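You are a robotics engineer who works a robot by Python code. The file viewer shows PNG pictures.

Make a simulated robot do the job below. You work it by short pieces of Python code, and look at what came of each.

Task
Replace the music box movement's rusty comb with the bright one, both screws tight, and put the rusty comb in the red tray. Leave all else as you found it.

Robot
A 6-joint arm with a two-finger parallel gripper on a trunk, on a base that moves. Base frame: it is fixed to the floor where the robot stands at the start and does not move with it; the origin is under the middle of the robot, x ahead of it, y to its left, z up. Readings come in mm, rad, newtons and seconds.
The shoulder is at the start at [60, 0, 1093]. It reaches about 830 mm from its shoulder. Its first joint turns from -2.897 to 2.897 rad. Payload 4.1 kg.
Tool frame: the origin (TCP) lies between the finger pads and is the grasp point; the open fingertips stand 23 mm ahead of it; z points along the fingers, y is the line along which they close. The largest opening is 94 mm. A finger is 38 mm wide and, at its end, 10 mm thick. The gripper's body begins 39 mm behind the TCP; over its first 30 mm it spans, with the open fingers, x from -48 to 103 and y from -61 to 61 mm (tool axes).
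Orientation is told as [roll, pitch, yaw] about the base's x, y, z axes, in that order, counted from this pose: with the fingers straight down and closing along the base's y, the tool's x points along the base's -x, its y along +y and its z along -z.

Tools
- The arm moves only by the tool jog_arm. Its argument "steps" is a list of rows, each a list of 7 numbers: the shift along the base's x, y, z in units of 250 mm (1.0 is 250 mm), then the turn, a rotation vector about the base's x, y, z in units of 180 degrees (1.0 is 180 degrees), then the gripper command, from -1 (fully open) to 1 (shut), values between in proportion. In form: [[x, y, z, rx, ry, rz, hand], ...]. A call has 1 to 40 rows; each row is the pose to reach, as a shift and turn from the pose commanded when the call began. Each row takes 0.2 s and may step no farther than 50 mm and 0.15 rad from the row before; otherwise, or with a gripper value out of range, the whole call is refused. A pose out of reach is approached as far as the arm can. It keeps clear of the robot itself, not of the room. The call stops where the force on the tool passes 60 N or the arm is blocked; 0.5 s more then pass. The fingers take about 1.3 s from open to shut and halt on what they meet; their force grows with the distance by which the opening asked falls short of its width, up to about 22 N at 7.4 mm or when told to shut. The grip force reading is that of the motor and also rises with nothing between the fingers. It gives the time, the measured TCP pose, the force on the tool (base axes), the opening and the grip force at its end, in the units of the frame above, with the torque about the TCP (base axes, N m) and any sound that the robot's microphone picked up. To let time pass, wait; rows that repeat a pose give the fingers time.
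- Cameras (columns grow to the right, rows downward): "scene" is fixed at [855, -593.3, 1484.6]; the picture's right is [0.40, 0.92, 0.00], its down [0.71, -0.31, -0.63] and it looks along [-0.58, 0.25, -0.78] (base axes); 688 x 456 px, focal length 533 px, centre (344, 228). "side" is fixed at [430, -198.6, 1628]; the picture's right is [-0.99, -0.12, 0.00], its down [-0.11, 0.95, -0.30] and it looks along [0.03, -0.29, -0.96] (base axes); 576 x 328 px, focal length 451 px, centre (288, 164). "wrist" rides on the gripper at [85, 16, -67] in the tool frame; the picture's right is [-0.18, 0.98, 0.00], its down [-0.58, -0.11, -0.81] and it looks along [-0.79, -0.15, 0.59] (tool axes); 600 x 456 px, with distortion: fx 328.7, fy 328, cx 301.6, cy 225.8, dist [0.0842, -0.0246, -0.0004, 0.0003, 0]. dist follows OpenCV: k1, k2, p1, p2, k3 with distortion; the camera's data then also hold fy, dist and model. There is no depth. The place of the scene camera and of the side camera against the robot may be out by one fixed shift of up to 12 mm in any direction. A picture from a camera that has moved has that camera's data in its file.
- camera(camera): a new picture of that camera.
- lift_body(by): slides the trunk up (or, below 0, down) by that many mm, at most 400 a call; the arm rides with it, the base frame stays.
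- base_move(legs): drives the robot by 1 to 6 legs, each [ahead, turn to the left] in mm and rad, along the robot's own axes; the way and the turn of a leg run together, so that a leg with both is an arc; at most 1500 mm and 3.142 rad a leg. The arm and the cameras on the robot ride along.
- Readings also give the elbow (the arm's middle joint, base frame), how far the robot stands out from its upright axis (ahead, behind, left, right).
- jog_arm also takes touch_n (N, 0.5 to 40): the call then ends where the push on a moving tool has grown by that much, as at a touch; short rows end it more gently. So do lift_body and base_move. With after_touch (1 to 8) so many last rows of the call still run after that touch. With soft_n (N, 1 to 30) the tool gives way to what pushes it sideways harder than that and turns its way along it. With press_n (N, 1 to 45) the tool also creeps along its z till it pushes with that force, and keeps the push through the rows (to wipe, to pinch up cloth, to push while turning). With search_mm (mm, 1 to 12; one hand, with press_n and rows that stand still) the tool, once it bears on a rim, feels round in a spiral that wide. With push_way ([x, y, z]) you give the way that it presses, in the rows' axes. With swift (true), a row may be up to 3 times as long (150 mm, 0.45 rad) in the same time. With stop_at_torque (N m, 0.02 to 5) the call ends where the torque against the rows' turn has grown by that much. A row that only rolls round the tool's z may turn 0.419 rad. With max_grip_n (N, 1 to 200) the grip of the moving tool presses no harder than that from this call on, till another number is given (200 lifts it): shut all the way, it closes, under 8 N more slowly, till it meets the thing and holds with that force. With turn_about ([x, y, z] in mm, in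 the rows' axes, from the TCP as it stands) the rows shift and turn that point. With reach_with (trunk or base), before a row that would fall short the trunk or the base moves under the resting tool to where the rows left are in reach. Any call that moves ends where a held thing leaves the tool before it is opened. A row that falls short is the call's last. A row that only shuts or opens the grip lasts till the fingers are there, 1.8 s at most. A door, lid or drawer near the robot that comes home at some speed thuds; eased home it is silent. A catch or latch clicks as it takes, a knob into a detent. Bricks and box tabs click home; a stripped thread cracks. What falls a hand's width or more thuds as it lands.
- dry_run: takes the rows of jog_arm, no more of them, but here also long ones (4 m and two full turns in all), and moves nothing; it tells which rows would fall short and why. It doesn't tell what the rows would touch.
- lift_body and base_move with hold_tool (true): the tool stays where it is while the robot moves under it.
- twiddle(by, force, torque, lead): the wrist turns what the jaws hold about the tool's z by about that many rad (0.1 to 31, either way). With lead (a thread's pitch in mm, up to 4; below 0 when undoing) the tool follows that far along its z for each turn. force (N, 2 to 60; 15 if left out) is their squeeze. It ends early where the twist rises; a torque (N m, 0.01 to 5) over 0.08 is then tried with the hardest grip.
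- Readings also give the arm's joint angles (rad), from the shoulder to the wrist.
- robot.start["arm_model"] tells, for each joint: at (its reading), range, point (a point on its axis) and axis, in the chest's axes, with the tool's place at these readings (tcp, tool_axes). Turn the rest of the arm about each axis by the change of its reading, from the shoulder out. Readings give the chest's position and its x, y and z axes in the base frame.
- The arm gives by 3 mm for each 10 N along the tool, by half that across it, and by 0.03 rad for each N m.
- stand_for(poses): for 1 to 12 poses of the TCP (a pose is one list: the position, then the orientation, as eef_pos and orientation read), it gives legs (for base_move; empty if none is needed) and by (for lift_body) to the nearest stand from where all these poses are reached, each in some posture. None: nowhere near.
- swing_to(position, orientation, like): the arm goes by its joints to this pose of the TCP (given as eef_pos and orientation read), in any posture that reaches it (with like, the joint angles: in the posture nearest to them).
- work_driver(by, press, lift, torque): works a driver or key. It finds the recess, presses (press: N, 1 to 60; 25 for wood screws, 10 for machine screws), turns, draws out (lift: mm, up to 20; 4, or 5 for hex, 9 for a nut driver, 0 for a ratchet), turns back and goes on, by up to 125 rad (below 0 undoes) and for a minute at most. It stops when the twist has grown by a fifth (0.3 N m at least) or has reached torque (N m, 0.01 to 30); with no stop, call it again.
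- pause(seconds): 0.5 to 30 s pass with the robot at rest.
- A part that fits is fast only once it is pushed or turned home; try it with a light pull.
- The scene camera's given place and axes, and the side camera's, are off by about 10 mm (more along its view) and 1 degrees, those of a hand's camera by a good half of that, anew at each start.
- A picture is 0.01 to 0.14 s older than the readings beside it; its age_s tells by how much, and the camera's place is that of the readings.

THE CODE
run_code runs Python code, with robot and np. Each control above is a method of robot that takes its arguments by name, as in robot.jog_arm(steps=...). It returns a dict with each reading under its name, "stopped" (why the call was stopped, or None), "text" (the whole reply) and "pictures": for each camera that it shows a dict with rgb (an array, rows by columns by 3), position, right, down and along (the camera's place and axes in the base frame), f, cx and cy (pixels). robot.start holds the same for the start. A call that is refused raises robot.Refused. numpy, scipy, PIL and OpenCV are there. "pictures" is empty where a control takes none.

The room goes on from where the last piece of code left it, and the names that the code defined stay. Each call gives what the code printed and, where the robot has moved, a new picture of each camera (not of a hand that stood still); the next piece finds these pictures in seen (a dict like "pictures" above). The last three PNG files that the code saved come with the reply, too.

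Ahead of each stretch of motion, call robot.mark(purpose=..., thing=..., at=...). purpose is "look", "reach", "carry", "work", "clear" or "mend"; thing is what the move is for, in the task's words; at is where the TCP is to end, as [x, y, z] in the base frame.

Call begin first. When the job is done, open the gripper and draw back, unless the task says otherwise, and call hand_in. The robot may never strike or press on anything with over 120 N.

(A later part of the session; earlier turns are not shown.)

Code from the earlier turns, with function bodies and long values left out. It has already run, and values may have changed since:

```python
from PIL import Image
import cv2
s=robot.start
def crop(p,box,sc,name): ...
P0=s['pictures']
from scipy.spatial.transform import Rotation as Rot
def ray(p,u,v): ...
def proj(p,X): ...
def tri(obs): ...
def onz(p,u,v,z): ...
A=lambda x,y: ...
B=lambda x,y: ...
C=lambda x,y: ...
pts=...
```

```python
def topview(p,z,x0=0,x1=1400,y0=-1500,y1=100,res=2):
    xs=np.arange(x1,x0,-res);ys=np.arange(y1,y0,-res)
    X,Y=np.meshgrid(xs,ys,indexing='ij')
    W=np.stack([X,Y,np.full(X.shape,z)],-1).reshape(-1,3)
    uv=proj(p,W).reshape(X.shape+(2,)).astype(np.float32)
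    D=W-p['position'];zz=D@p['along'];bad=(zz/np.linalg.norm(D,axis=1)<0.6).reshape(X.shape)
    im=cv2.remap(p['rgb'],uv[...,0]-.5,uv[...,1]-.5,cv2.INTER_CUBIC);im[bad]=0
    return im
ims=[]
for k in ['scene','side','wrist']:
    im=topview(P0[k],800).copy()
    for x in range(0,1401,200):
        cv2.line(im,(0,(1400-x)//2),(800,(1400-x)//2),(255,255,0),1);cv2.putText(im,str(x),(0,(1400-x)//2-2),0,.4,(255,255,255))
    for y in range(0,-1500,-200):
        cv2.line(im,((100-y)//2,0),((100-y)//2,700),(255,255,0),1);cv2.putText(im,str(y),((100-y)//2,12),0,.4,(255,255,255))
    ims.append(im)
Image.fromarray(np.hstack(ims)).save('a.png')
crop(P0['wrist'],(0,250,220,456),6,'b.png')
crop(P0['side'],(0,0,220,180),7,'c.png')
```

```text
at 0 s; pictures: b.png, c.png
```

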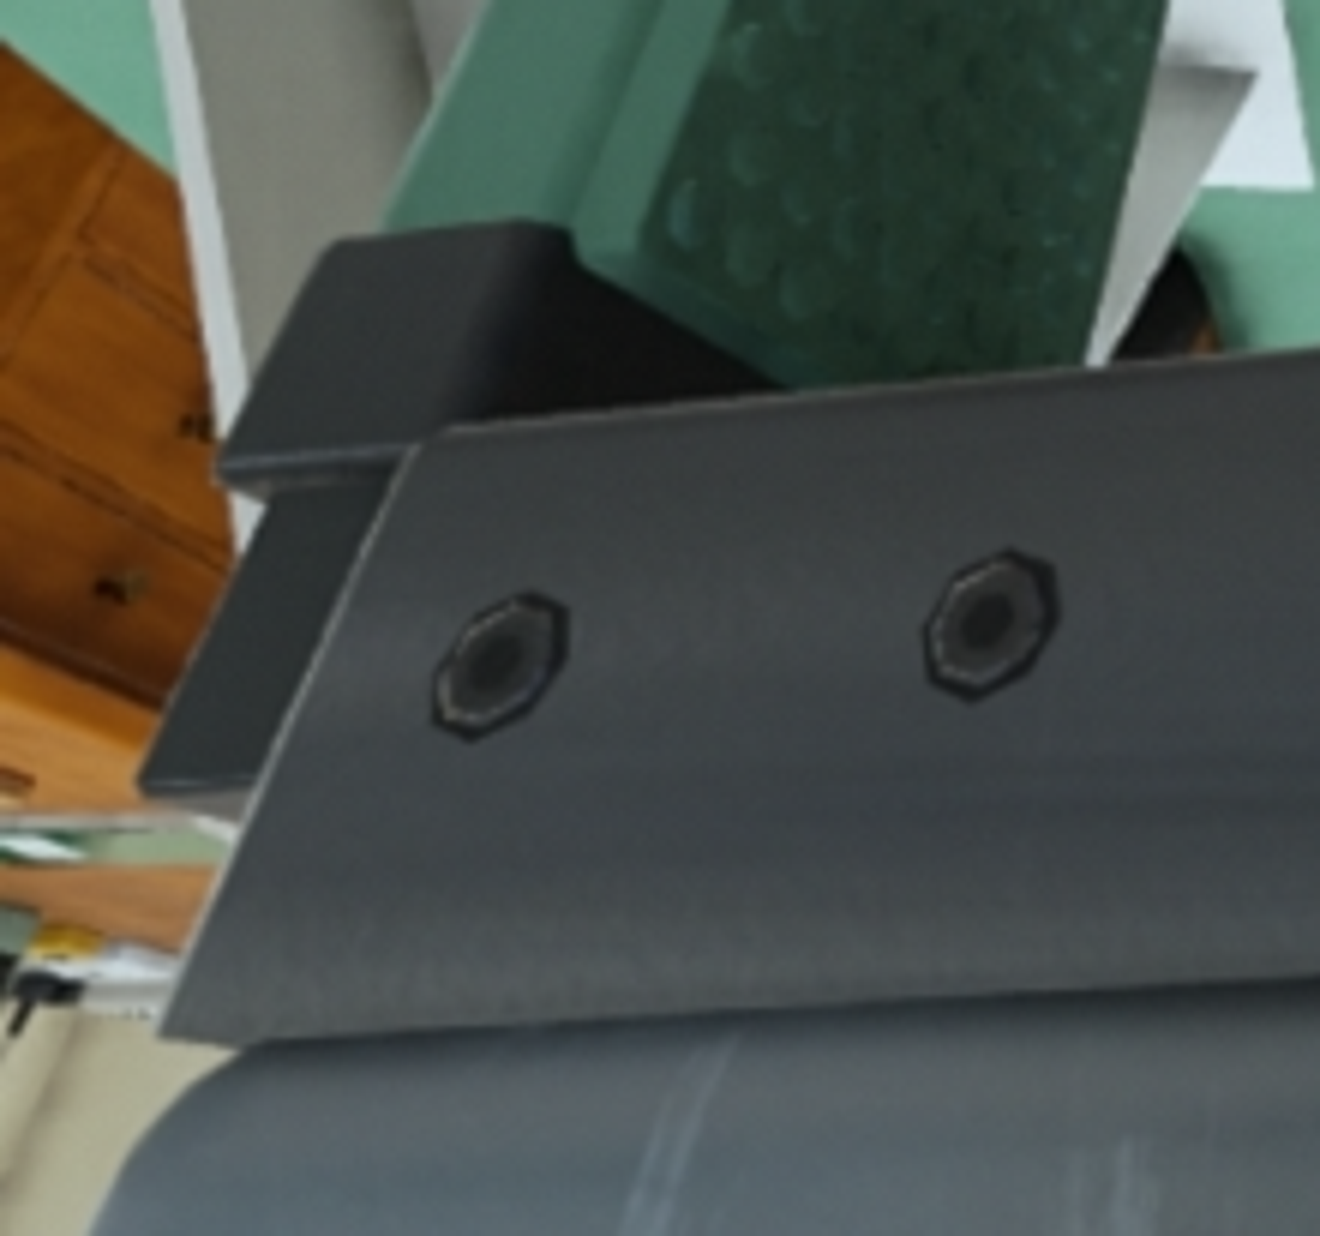

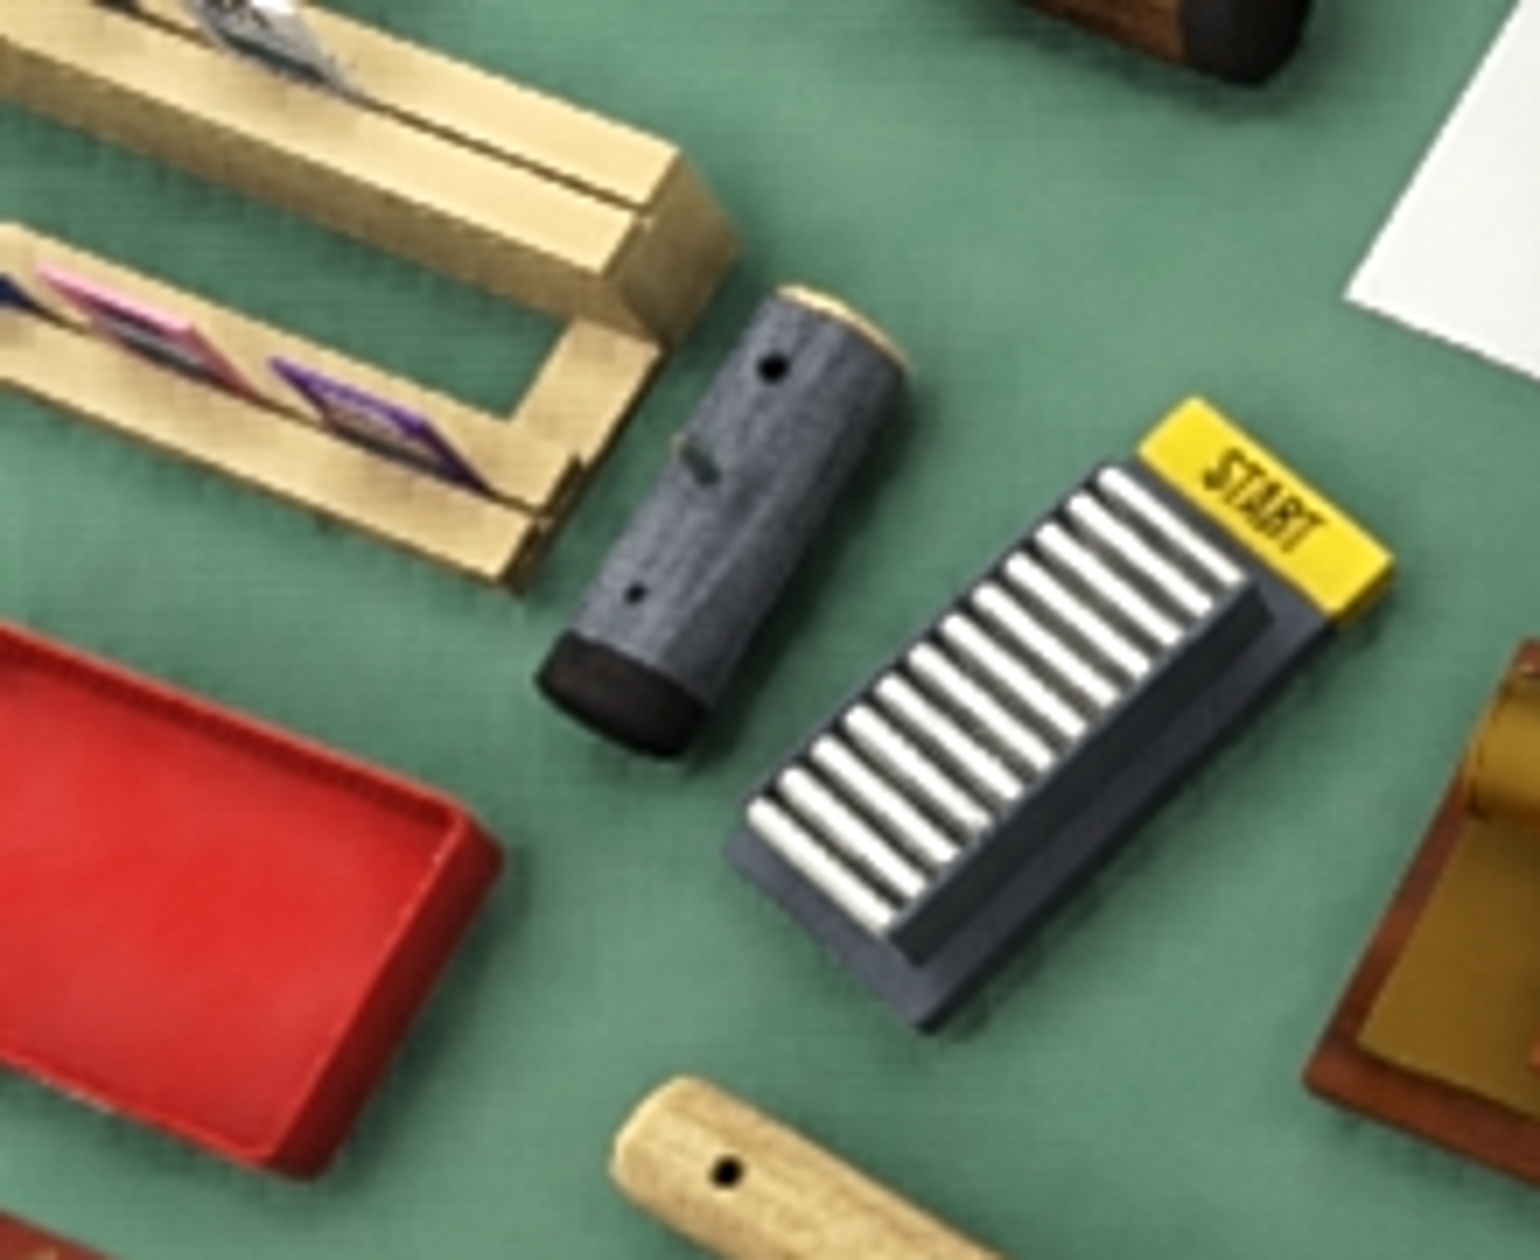

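View /workdir/runs/start0/a.png

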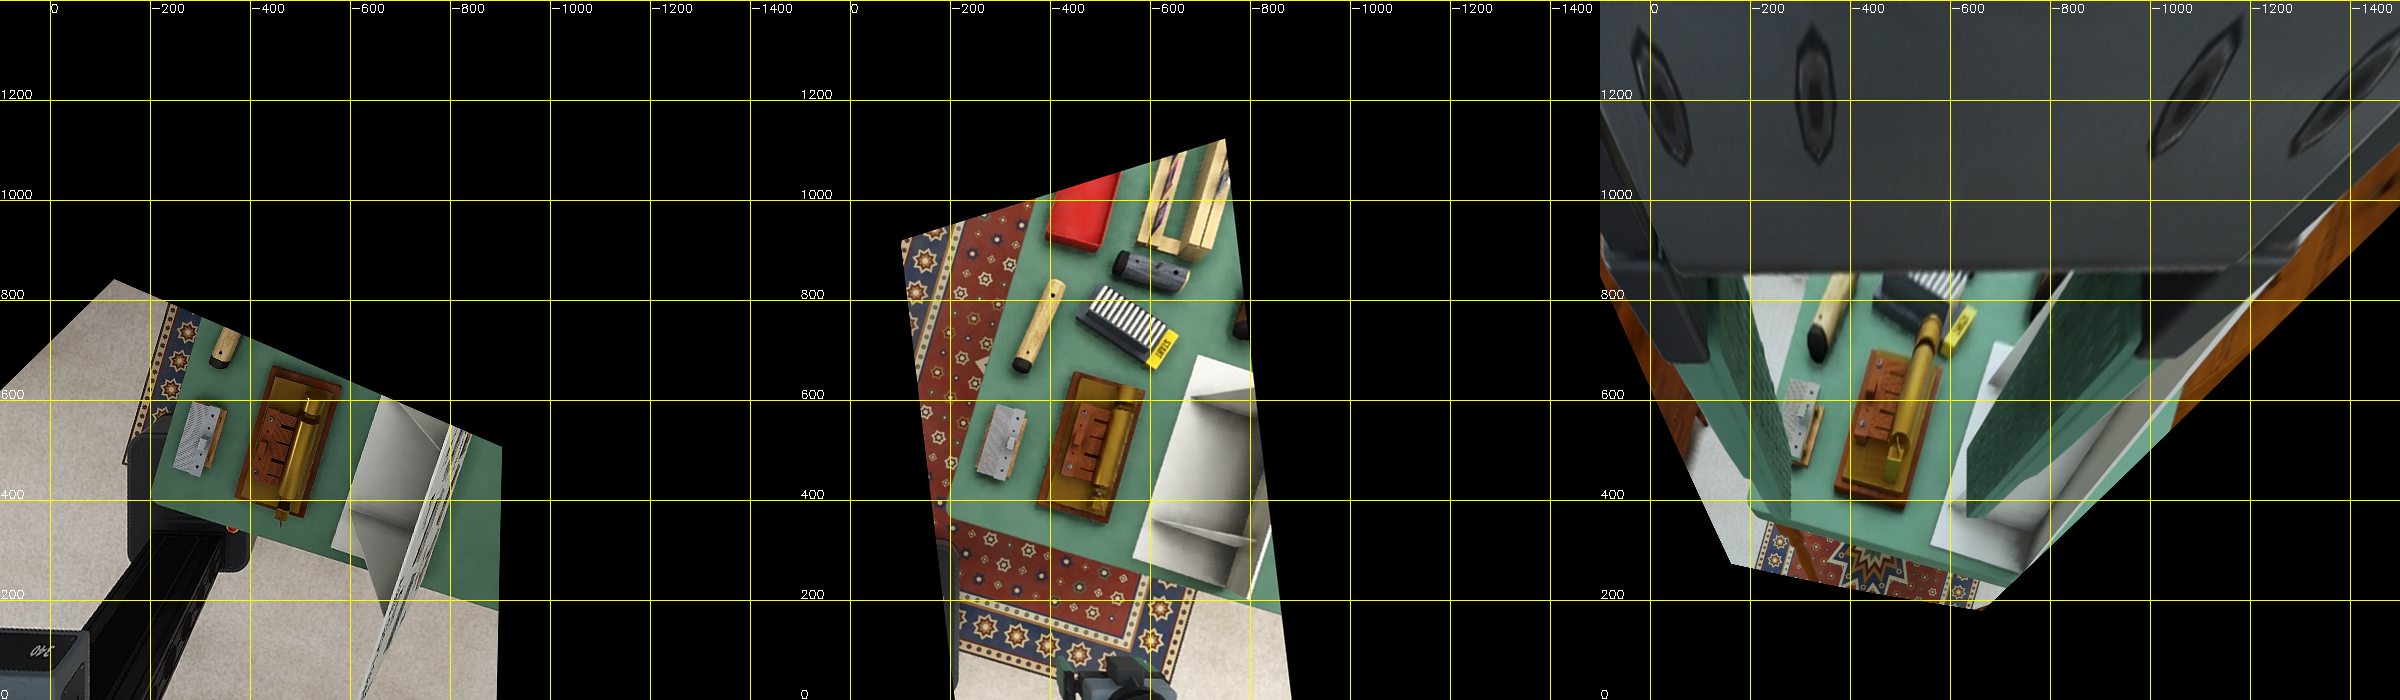

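```python
from scipy.spatial.transform import Slerp
R0=np.diag([-1.,1,-1])
def Rof(o): return Rot.from_euler('xyz',o)
ST={'r':s,'g':-1.0}
LOG=[]
def show(r):
    print('t',r['time_s'],'pos',np.array(r['eef_pos']),'ori',list(np.round(r['orientation'],3)),'F',r['ft_force'],'M',r['moment'],'w',r['grip_width'],'gf',r['finger_force'],'stop',r['stopped'])
    print('   q',r['joint angles'],'base',r['robot x, y, heading'],'trunk',r['trunk travel left (down, up)'])
    known=('time_s','eef_pos','orientation','ft_force','moment','grip_width','finger_force','joint angles','elbow','trunk travel','robot x','stands out','chest')
    ex=[l for l in r['text'].split('\n') if not l.startswith(known)]
    if ex: print('   >>',' | '.join(ex))
def upd(r,quiet=False):
    ST['r']=r;LOG.append({k:v for k,v in r.items() if k!='pictures'})
    if not quiet: show(r)
    return r
def cur(): return np.array(ST['r']['eef_pos'],float),np.array(ST['r']['orientation'],float)
def gcmd(w): return float(np.clip(1-2*w/94.,-1,1))
def plan(wps,vmax=40,wmax=0.13,blend=0.0,ramp=2):
    # wps: list of (pos, ori, grip); corners rounded; returns rows relative to the present pose
    p0,o0=cur();K=[np.r_[p0,o0,ST['g']]]
    for p,o,g in wps:
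        l=K[-1]
        K.append(np.r_[l[:3] if p is None else p,l[3:6] if o is None else o,l[6] if g is None else g])
    K=np.array(K,float)
    seg=np.array([max(np.linalg.norm(b[:3]-a[:3])/vmax,np.linalg.norm(b[3:6]-a[3:6])/wmax,1e-3) for a,b in zip(K,K[1:])])
    T=np.r_[0,np.cumsum(seg)]
    w=max(ramp,0.01)
    n=max(1,int(np.ceil(T[-1]+w)))
    rows=[]
    for i in range(1,n+1):
        t=(T[-1]+w)*i/n
        ts=np.linspace(t-w,t,21)
        k=np.array([np.interp(ts,T,K[:,j]).mean() for j in range(7)])
        rv=(Rof(k[3:6])*Rof(o0).inv()).as_rotvec()
        rows.append([*((k[:3]-p0)/250),*(rv/np.pi),float(np.clip(k[6],-1,1))])
    return [[float(x) for x in r] for r in rows]
def go(wps,vmax=40,wmax=0.13,ramp=2,hold=0,**kw):
    rows=plan(wps,vmax,wmax,ramp=ramp)
    rows+= [rows[-1]]*hold
    assert len(rows)<=40,len(rows)
    r=robot.jog_arm(steps=rows,**kw);ST['g']=rows[-1][6]
    return upd(r)
wp=[([400,-360,1200],[0,-0.2,0],None)]
print(robot.dry_run(steps=plan(wp))['text'])
robot.mark(purpose='look',thing='screwdriver',at=[400,-360,1200])
r=go(wp)
print(r['pictures'].keys())
```

```text
every row is in reach
t 3.0 pos [ 401.5 -359.1 1200.7] ori [np.float64(0.003), np.float64(-0.199), np.float64(0.004)] F [-1.1, -0.9, -0.3] M [-0.02, -0.04, 0.0] w 94.1 gf 0.1 stop None
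   q [0.85, 0.349, 0.0, 1.342, 0.15, 1.328, -0.88] base [-1.2, -1.5, 0.0] trunk [-523.0, 67.0]
   >> joints allow a turn about the tool's z of: [3.84, -2.094]
dict_keys([])
at 3 s; pictures: scene, wrist, side
```

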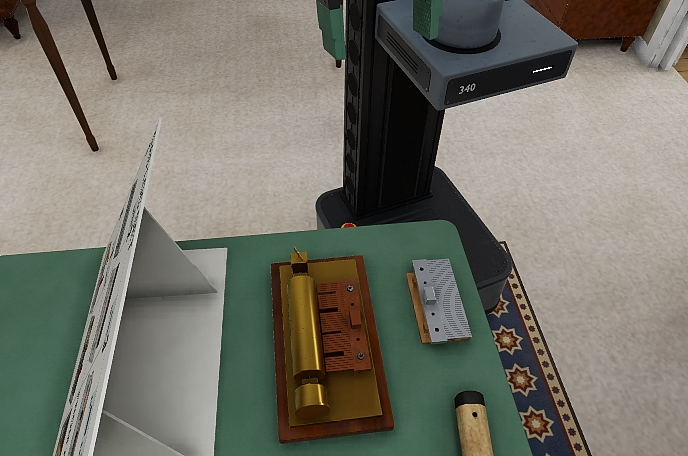

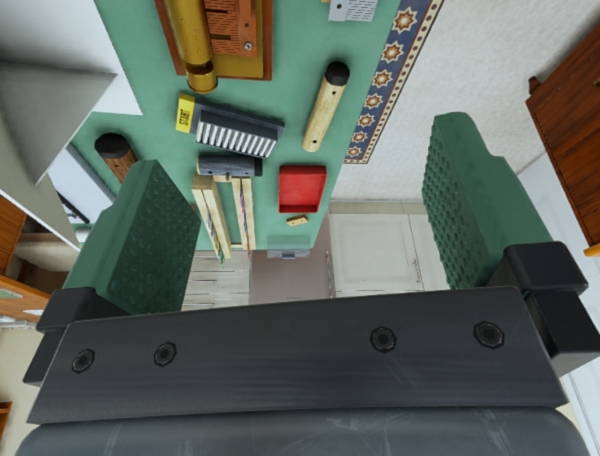

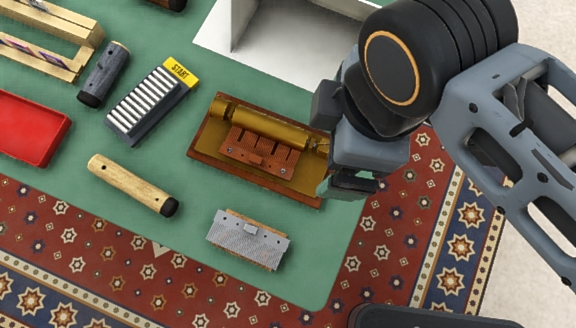

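```python
W={}
W[0]=P0['wrist'];W[1]=seen['wrist']
RD={0:s,1:ST['r']}
crop(W[1],(0,120,180,340),7,'a.png')
crop(W[1],(180,140,360,280),8,'b.png')
print(onz(W[1],298,221,815),onz(W[1],70,210,810),onz(W[1],302,190,805),onz(W[1],312,249,800))
```

```text
[1185.14 -493.69  815.  ] [  975.26 -1059.99   810.  ] [1028.  -452.8  805. ] [1469.71 -493.09  800.  ]
at 3 s; pictures: a.png, b.png
```

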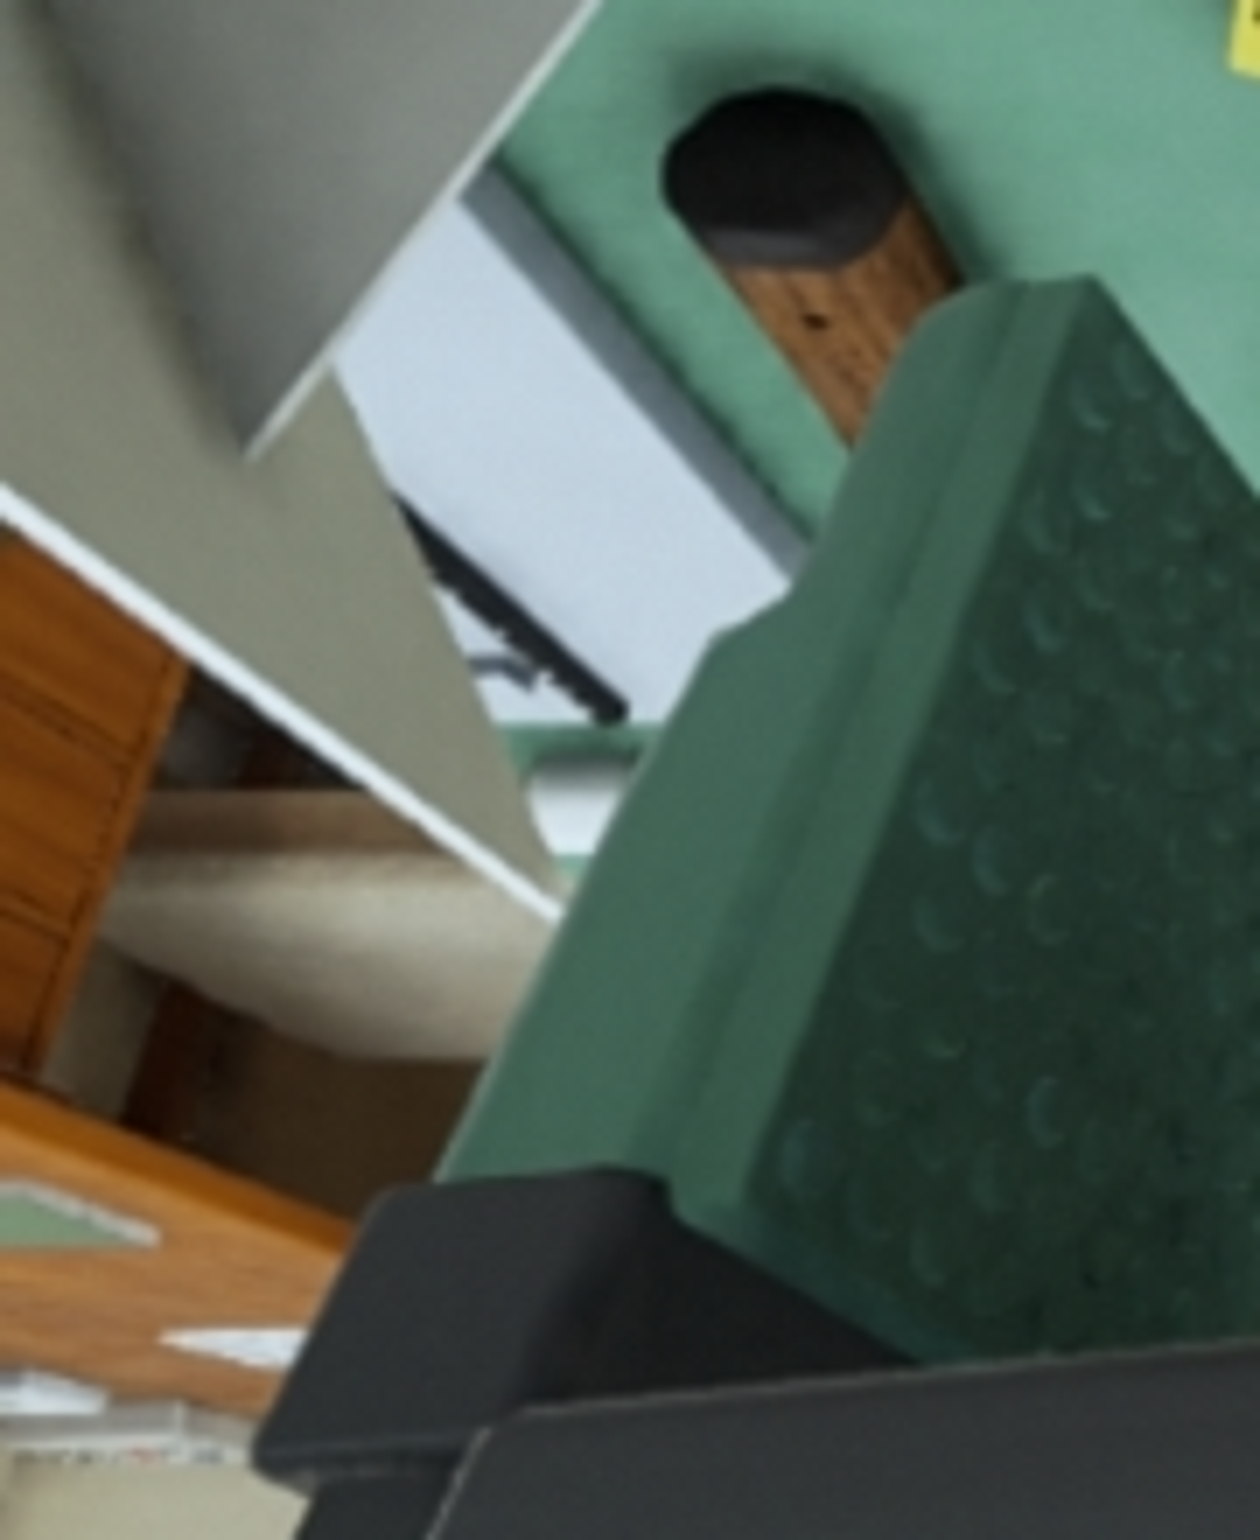

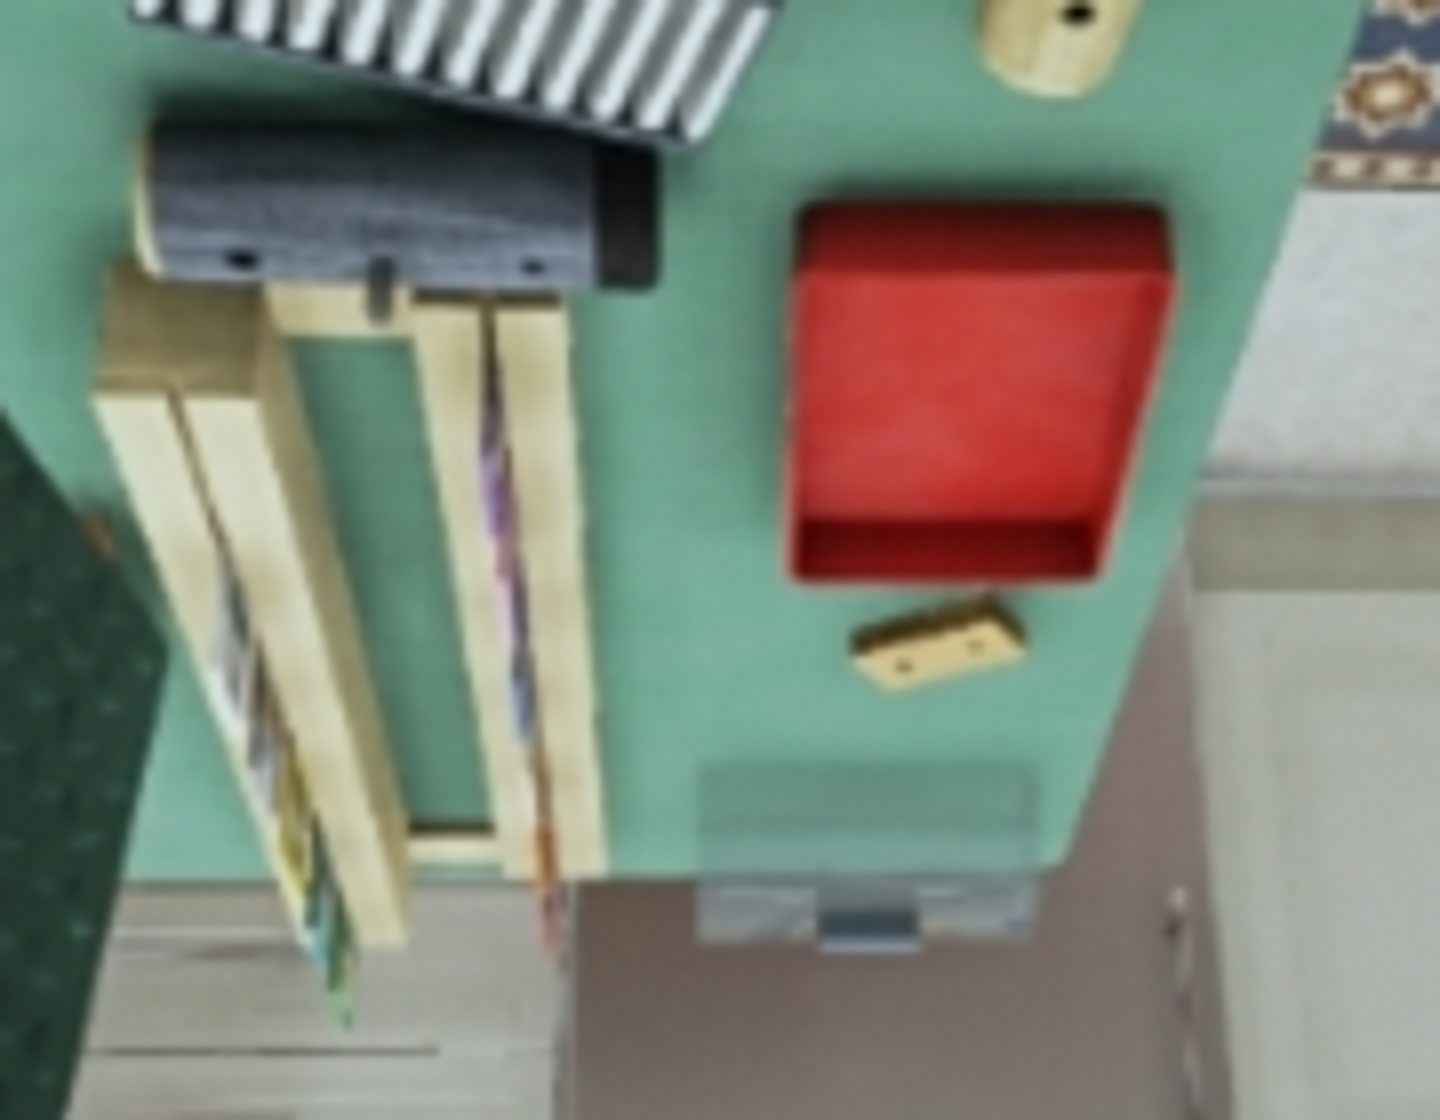

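```python
print('board top',tri([(P0['scene'],160,118),(P0['side'],427,25)]))
print('board corner',tri([(P0['scene'],227,248),(P0['side'],382,121),(W[0],190,116)]))
for z in (740,700,650): print('leg',onz(W[0],432,85,z))
for z in (450,350,250): print('leg low',onz(W[0],399,0,z))
print('cabinet',onz(W[1],531,78,0))
def simlegs(legs,st=None):
    x,y,h=st if st is not None else ST['r']['robot x, y, heading'];out=[(x,y,h)]
    for d,a in legs:
        for i in range(20):
            h+=a/40;x+=d/20*np.cos(h);y+=d/20*np.sin(h);h+=a/40;out.append((x,y,h))
    return np.array(out)
legs=[[100,0.5],[330,-0.3],[470,-1.2]]
pa=simlegs(legs);print(pa[[20,40,60]])
def clearance(pa,P):
    c=[]
    for x,y,h in pa:
        d=np.array(P)-[x,y];l=np.array([d[0]*np.cos(h)+d[1]*np.sin(h),-d[0]*np.sin(h)+d[1]*np.cos(h)])
        c.append(np.linalg.norm(np.maximum(abs(l)-[257,268],0)))
    return min(c)
print(clearance(pa,(425,-260)),clearance(pa,(1400,-530)))
ims=[]
for p in [P0['scene'],P0['side'],W[1]]:
    im=topview(p,0,-600,2200,-1200,1200,4).copy()
    f=lambda x,y:(int((1200-y)/4),int((2200-x)/4))
    for x,y,h in pa[::6]:
        c=[f(x+a*np.cos(h)-b*np.sin(h),y+a*np.sin(h)+b*np.cos(h)) for a,b in[(257,268),(257,-268),(-257,-268),(-257,268)]]
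        cv2.polylines(im,[np.array(c)],True,(0,255,255))
    cv2.polylines(im,[np.array([f(150,-1000),f(380,-190),f(1470,-493)])],False,(0,255,0));cv2.circle(im,f(425,-260),8,(255,255,0))
    ims.append(im)
Image.fromarray(np.hstack(ims)).save('a.png')
```

```text
board top (array([ 278.85, -599.59, 1060.88]), [array([-5.2, -3.3]), array([-3.1,  4.3])])
board corner (array([ 300.09, -558.69,  805.02]), [array([-0.3, -5.4]), array([-7. ,  0.6]), array([-5.6, -5.8])])
leg [ 364.06 -270.87  740.  ]
leg [ 390.8  -258.96  700.  ]
leg [ 424.24 -244.07  650.  ]
leg low [ 380.75 -264.33  450.  ]
leg low [ 421.62 -246.26  350.  ]
leg low [ 462.5  -228.18  250.  ]
cabinet [1634.86  551.25    0.  ]
[[ 94.69  22.98   0.5 ]
 [403.52 135.72   0.2 ]
 [810.97 -36.55  -1.  ]]
92.09069212606437 476.47782268524713
at 3 s; pictures: a.png
```

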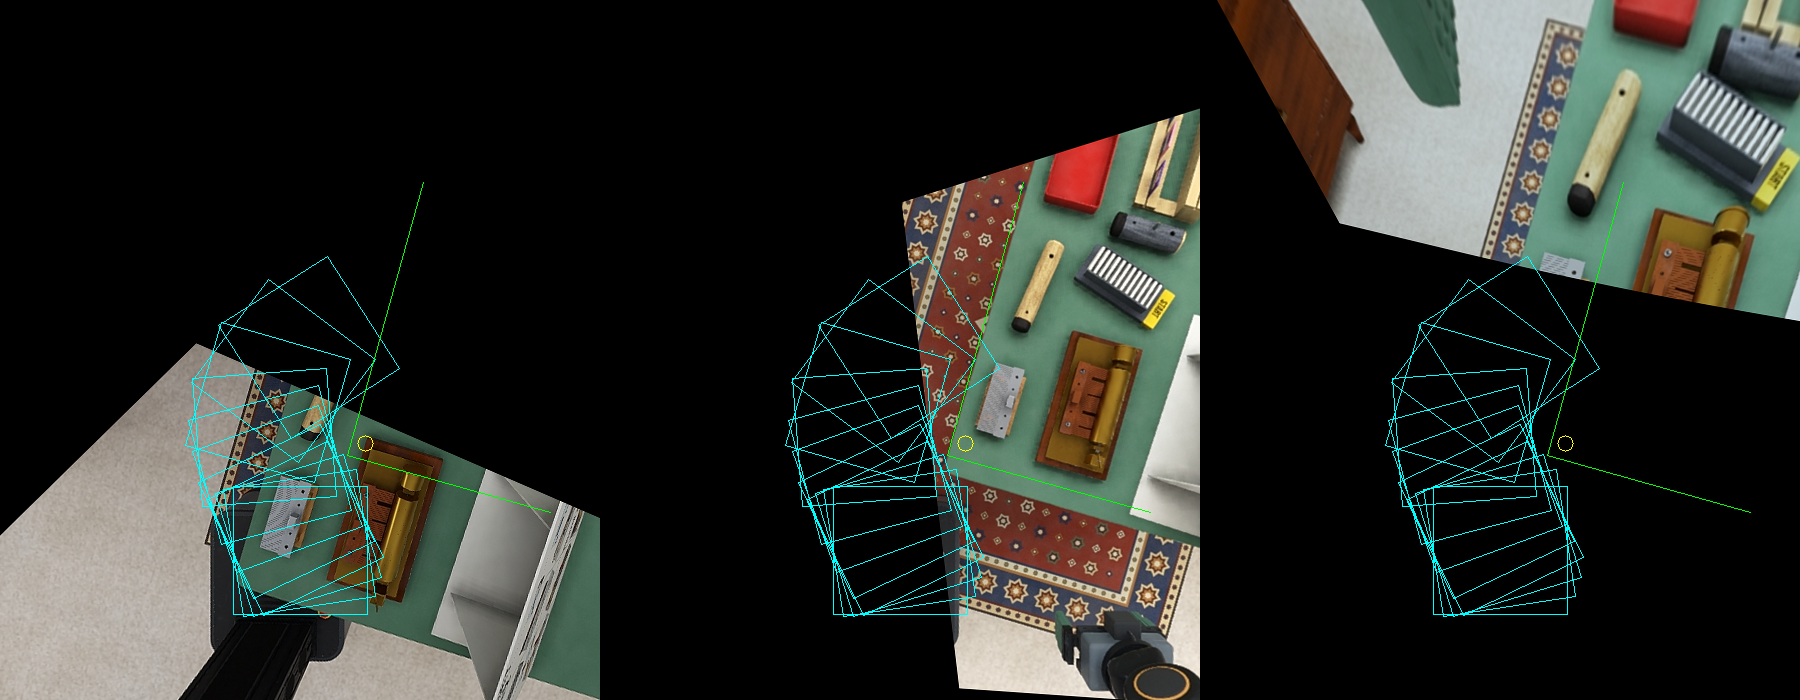

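```python
legs=[[100,0.55],[400,-0.3],[460,-1.25]]
pa=simlegs(legs);print(pa[[20,40,60]],clearance(pa,(400,-255)))
x,y,h=pa[-1];e=[x+400*np.cos(h)+360*np.sin(h),y+400*np.sin(h)-360*np.cos(h),1200]
robot.mark(purpose='reach',thing='screwdriver',at=[float(v) for v in e])
r=upd(robot.base_move(legs=legs))
```

```text
[[ 93.84  25.31   0.55]
 [460.88 180.5    0.25]
 [861.66  22.75  -1.  ]] 74.00336042523728
t 10.6 pos [ 776.2 -502.5 1201.4] ori [np.float64(0.001), np.float64(-0.197), np.float64(-1.012)] F [-0.6, -0.7, 0.3] M [0.04, -0.01, 0.01] w 94.1 gf 0.0 stop None
   q [0.866, 0.349, 0.0, 1.346, 0.157, 1.328, -0.89] base [866.7, 23.8, -1.012] trunk [-523.0, 67.0]
   >> cut short: leg 3
at 11 s; pictures: scene, wrist, side
```

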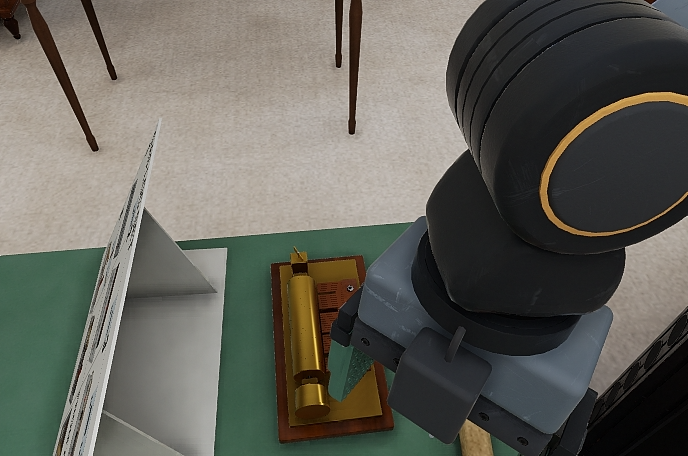

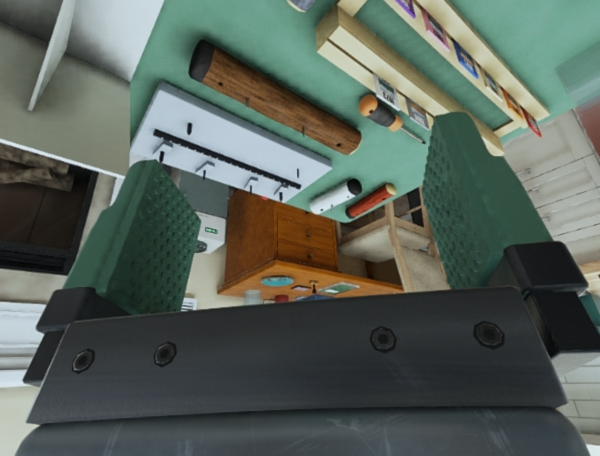

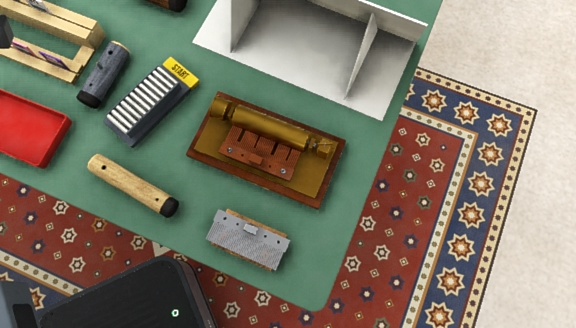

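```python
print(r['text'])
W[2]=seen['wrist'];RD[2]=ST['r']
crop(W[2],(300,40,480,190),9,'a.png')
print(onz(W[2],361,101,820),onz(W[2],400,126,818),onz(W[2],423,142,812))
im=topview(W[2],815,700,1500,-1300,-500,1).copy()
for x in range(700,1501,100):
    cv2.line(im,(0,1500-x),(800,1500-x),(255,255,0),1);cv2.putText(im,str(x),(0,1500-x-2),0,.4,(255,255,255))
for y in range(-500,-1300,-100):
    cv2.line(im,(-500-y,0),(-500-y,800),(255,255,0),1);cv2.putText(im,str(y),(-500-y,12),0,.4,(255,255,255))
Image.fromarray(im).save('b.png')
```

```text
time_s: 10.6
eef_pos: [776.2, -502.5, 1201.4]
orientation: [0.001, -0.197, -1.012]
ft_force: [-0.6, -0.7, 0.3]
moment: [0.04, -0.01, 0.01]
grip_width: 94.1
finger_force: 0.0
joint angles: [0.866, 0.349, 0.0, 1.346, 0.157, 1.328, -0.89]
elbow: [855.9, -160.8, 1377.1]
trunk travel left (down, up): [-523.0, 67.0]
robot x, y, heading: [866.7, 23.8, -1.012]
stands out: [437.0, 256.0, 269.0, 417.0]
chest position: [866.5, 33.0, 1094.8]
chest axes: [[0.5342, -0.8454, 0.0052], [0.8454, 0.5341, -0.0074], [0.0034, 0.0083, 1.0]]
cut short: leg 3
[1003.87 -763.97  820.  ] [1108.02 -795.08  818.  ] [1188.28 -824.76  812.  ]
at 11 s; pictures: a.png, b.png
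```

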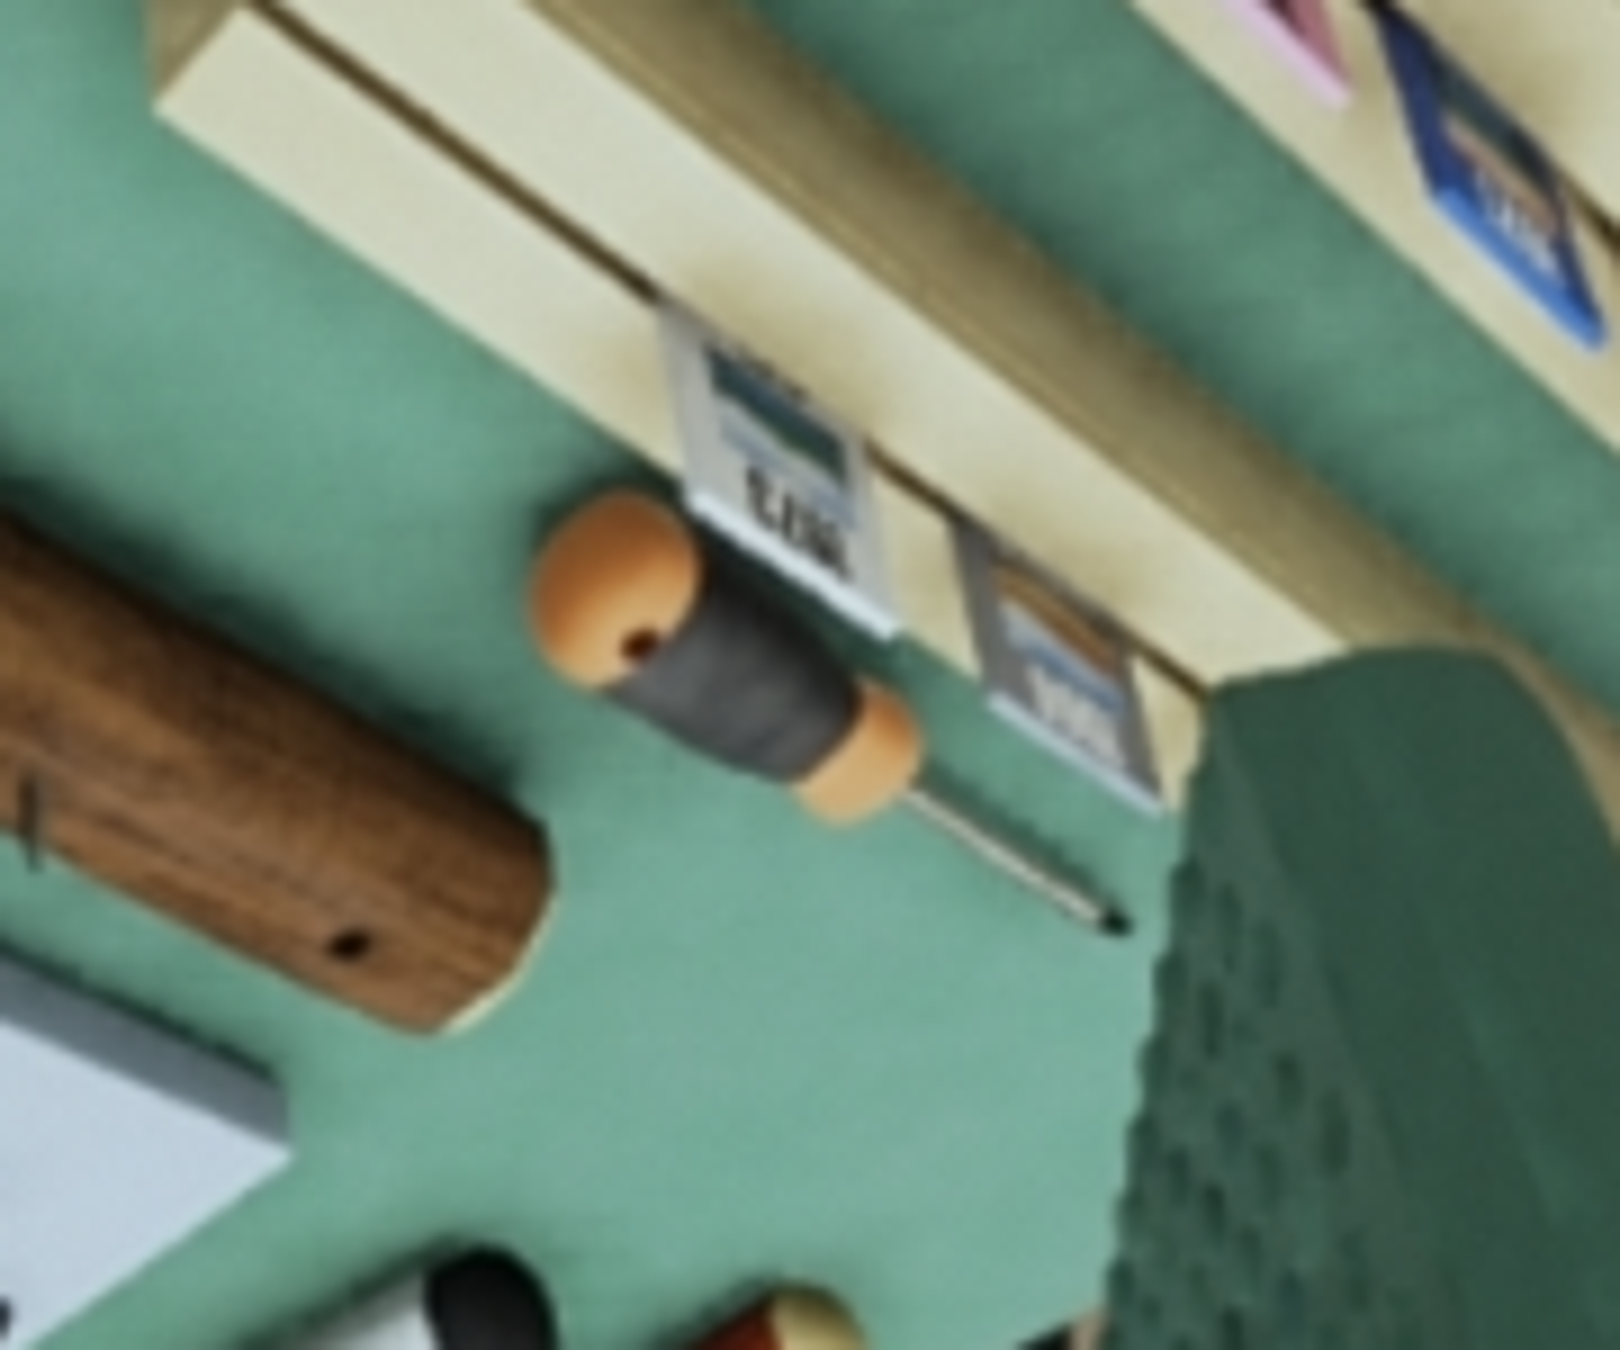

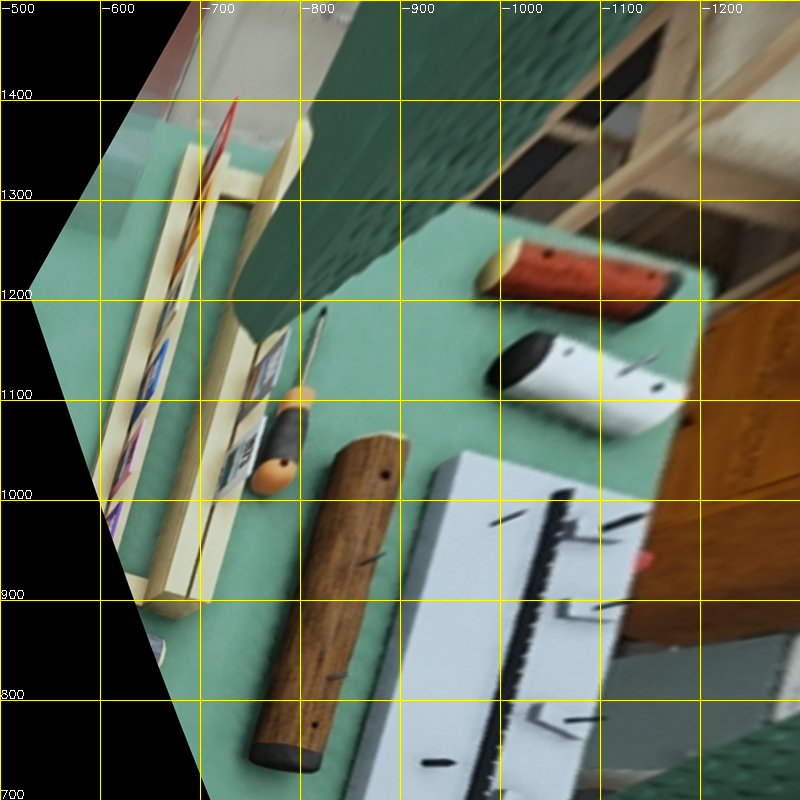

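```python
S=P0['side']
print('rack top far corner',tri([(S,680/7,152/7),(W[1],180+95/8,140+392/8),(W[2],300+155/9,40+108/9)]))
print('rack top near corner',tri([(S,600/7,275/7),(W[1],180+255/8,140+397/8),(W[2],336,7)]))
print('rack far corner w only',tri([(W[1],180+95/8,140+392/8),(W[2],300+155/9,40+108/9)]))
print('log hole',tri([(W[1],815/7,120+321/7),(W[2],219,84)]))
for z in (850,865): print('card foot',onz(W[2],300+660/9,40+298/9,z))
for z in (890,905,920): print('card top',onz(W[2],300+690/9,40+497/9,z))
for z in (930,): print('chest',onz(P0['scene'],445,79,z),onz(P0['scene'],577,42,z),onz(P0['scene'],377,4,z))
for z in (880,860,840): print('chest low',onz(P0['scene'],439,110,z))
legs=[[170,-0.85]];pa=simlegs(legs);print(pa[-1],clearance(pa,(400,-255)),clearance(pa,(1390,-535)))
crop(W[2],(130,0,400,200),6,'a.png')
```

```text
rack top far corner (array([ 875.55, -677.88,  859.93]), [array([-4.6,  1.8]), array([-2.9,  0. ]), array([-3.7, -1.9])])
rack top near corner (array([ 874.53, -625.24,  869.52]), [array([-1.5,  4.8]), array([-0.3, -0. ]), array([-4.6,  8.5])])
rack far corner w only (array([ 881.94, -677.22,  857.53]), [array([-1.1,  0.6]), array([ 0.8, -2.1])])
log hole (array([ 769.55, -769.75,  860.51]), [array([-1.1,  0.7]), array([ 0.5, -1.7])])
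card foot [ 975.02 -688.54  850.  ]
card foot [ 966.19 -678.17  865.  ]
card top [ 976.29 -690.44  890.  ]
card top [ 966.43 -678.84  905.  ]
card top [ 956.57 -667.24  920.  ]
chest [ 203.8  -120.09  930.  ] [201.33 165.81 930.  ] [ -73.7  -117.82  930.  ]
chest low [ 221.24 -134.12  880.  ]
chest low [ 200.28 -118.93  860.  ]
chest low [ 179.31 -103.74  840.  ]
[ 888.7  -139.67   -1.86] 167.01495301306704 293.7689901939001
at 11 s; pictures: a.png
```

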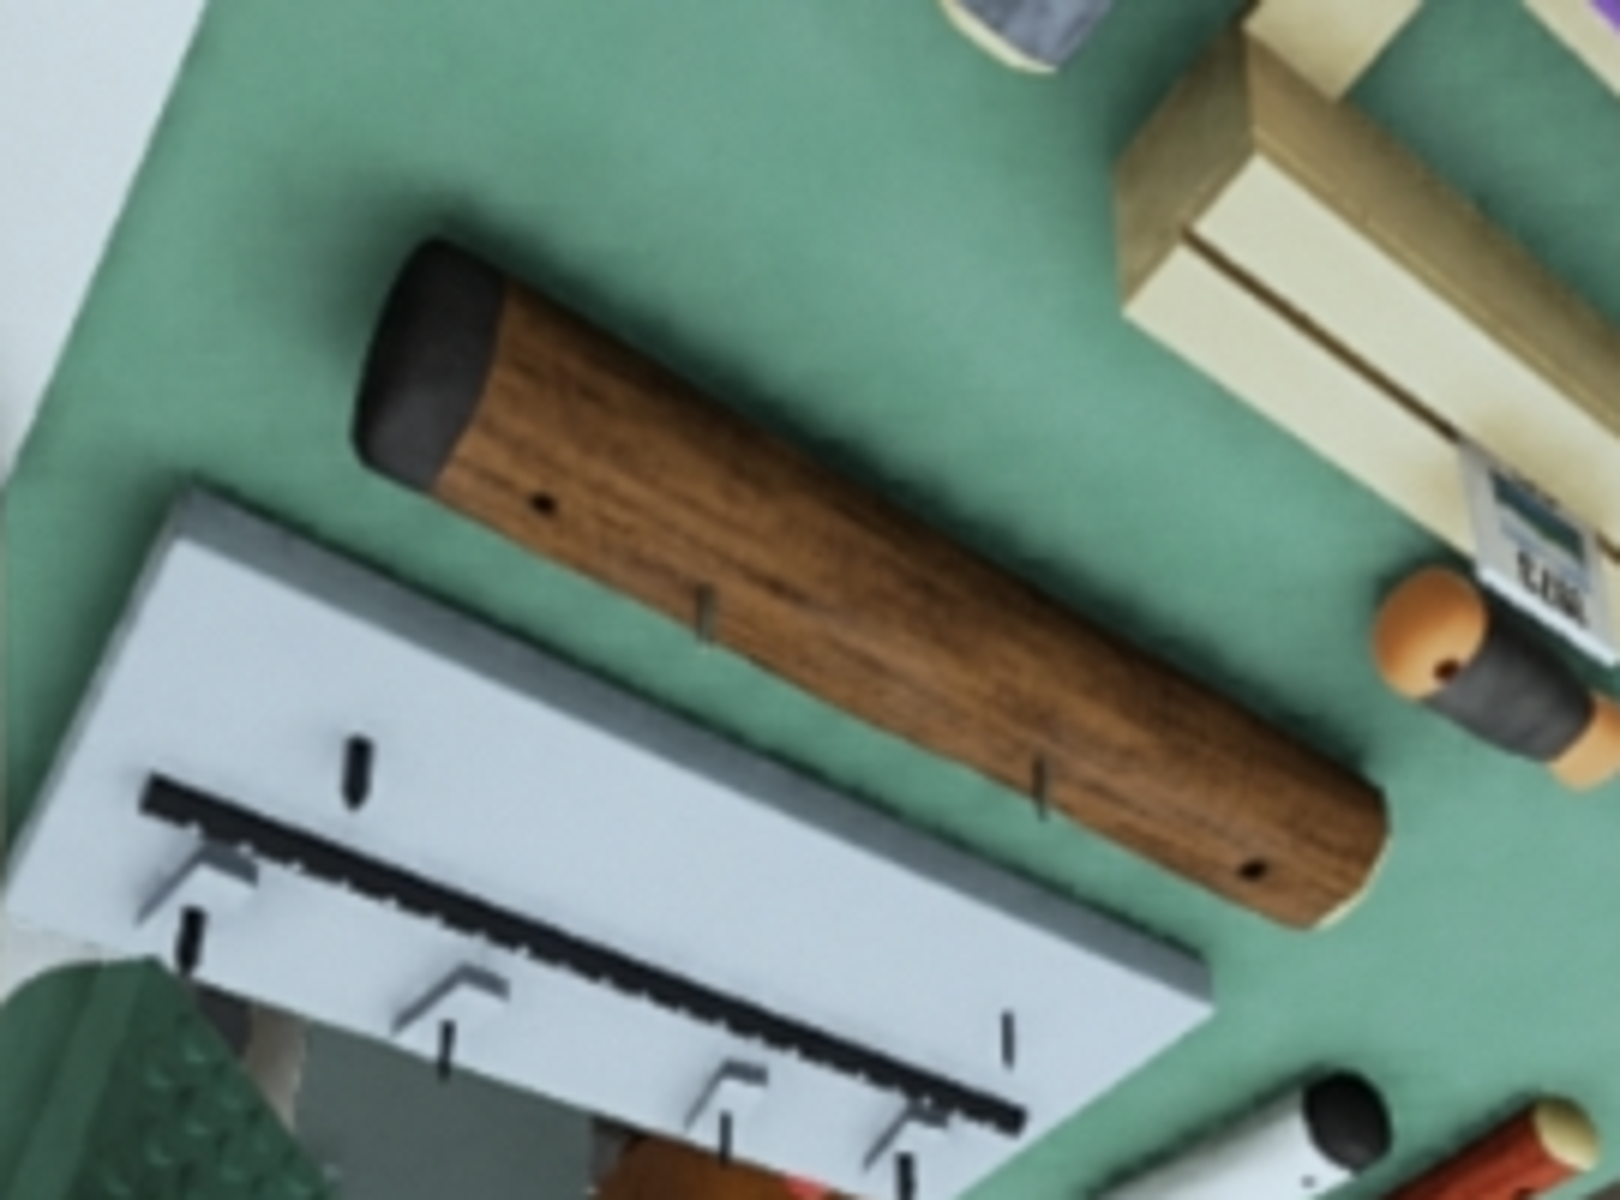

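```python
def Rtool(r): return Rof(r['orientation']).as_matrix()@R0
def intool(p,r):
    R=Rtool(r);q=dict(p);q['position']=R.T@(np.array(p['position'])-r['eef_pos'])
    for k in('right','down','along'): q[k]=R.T@np.array(p[k])
    return q
def onplane(p,u,v,ax,val):
    o,d=ray(p,u,v);return o+d*(val-o[ax])/d[ax]
wt=intool(W[2],RD[2]);print({k:wt[k] for k in('position','right','down','along')})
print('left pad',[onplane(wt,u,v,1,-47) for u,v in[(156,160),(200,221),(102,297)]])
print('right pad',[onplane(wt,u,v,1,47) for u,v in[(435,116),(422,188),(490,262)]])
print('palm edge',[onplane(wt,u,v,2,-39) for u,v in[(71,323),(517,287)]])
SC2=seen['scene']
crop(SC2,(310,190,640,456),5,'a.png')
crop(P0['side'],(470,60,576,220),8,'b.png')
crop(P0['scene'],(220,0,340,80),10,'c.png')
```

```text
{'position': array([ 85.91,  16.75, -68.22]), 'right': array([-0.18,  0.98,  0.  ]), 'down': array([-0.58, -0.11, -0.81]), 'along': array([-0.79, -0.15,  0.59])}
left pad [array([ 17.28, -47.  ,  17.44]), array([-17.38, -47.  ,  16.94]), array([ 17.5 , -47.  , -32.81])]
right pad [array([11.71, 47.  , 25.63]), array([-24.2 ,  47.  ,  26.45]), array([ 11.22,  47.  , -28.95])]
palm edge [array([ 17.66, -52.31, -39.  ]), array([ 19.3 ,  46.59, -39.  ])]
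at 11 s; pictures: a.png, b.png, c.png
```

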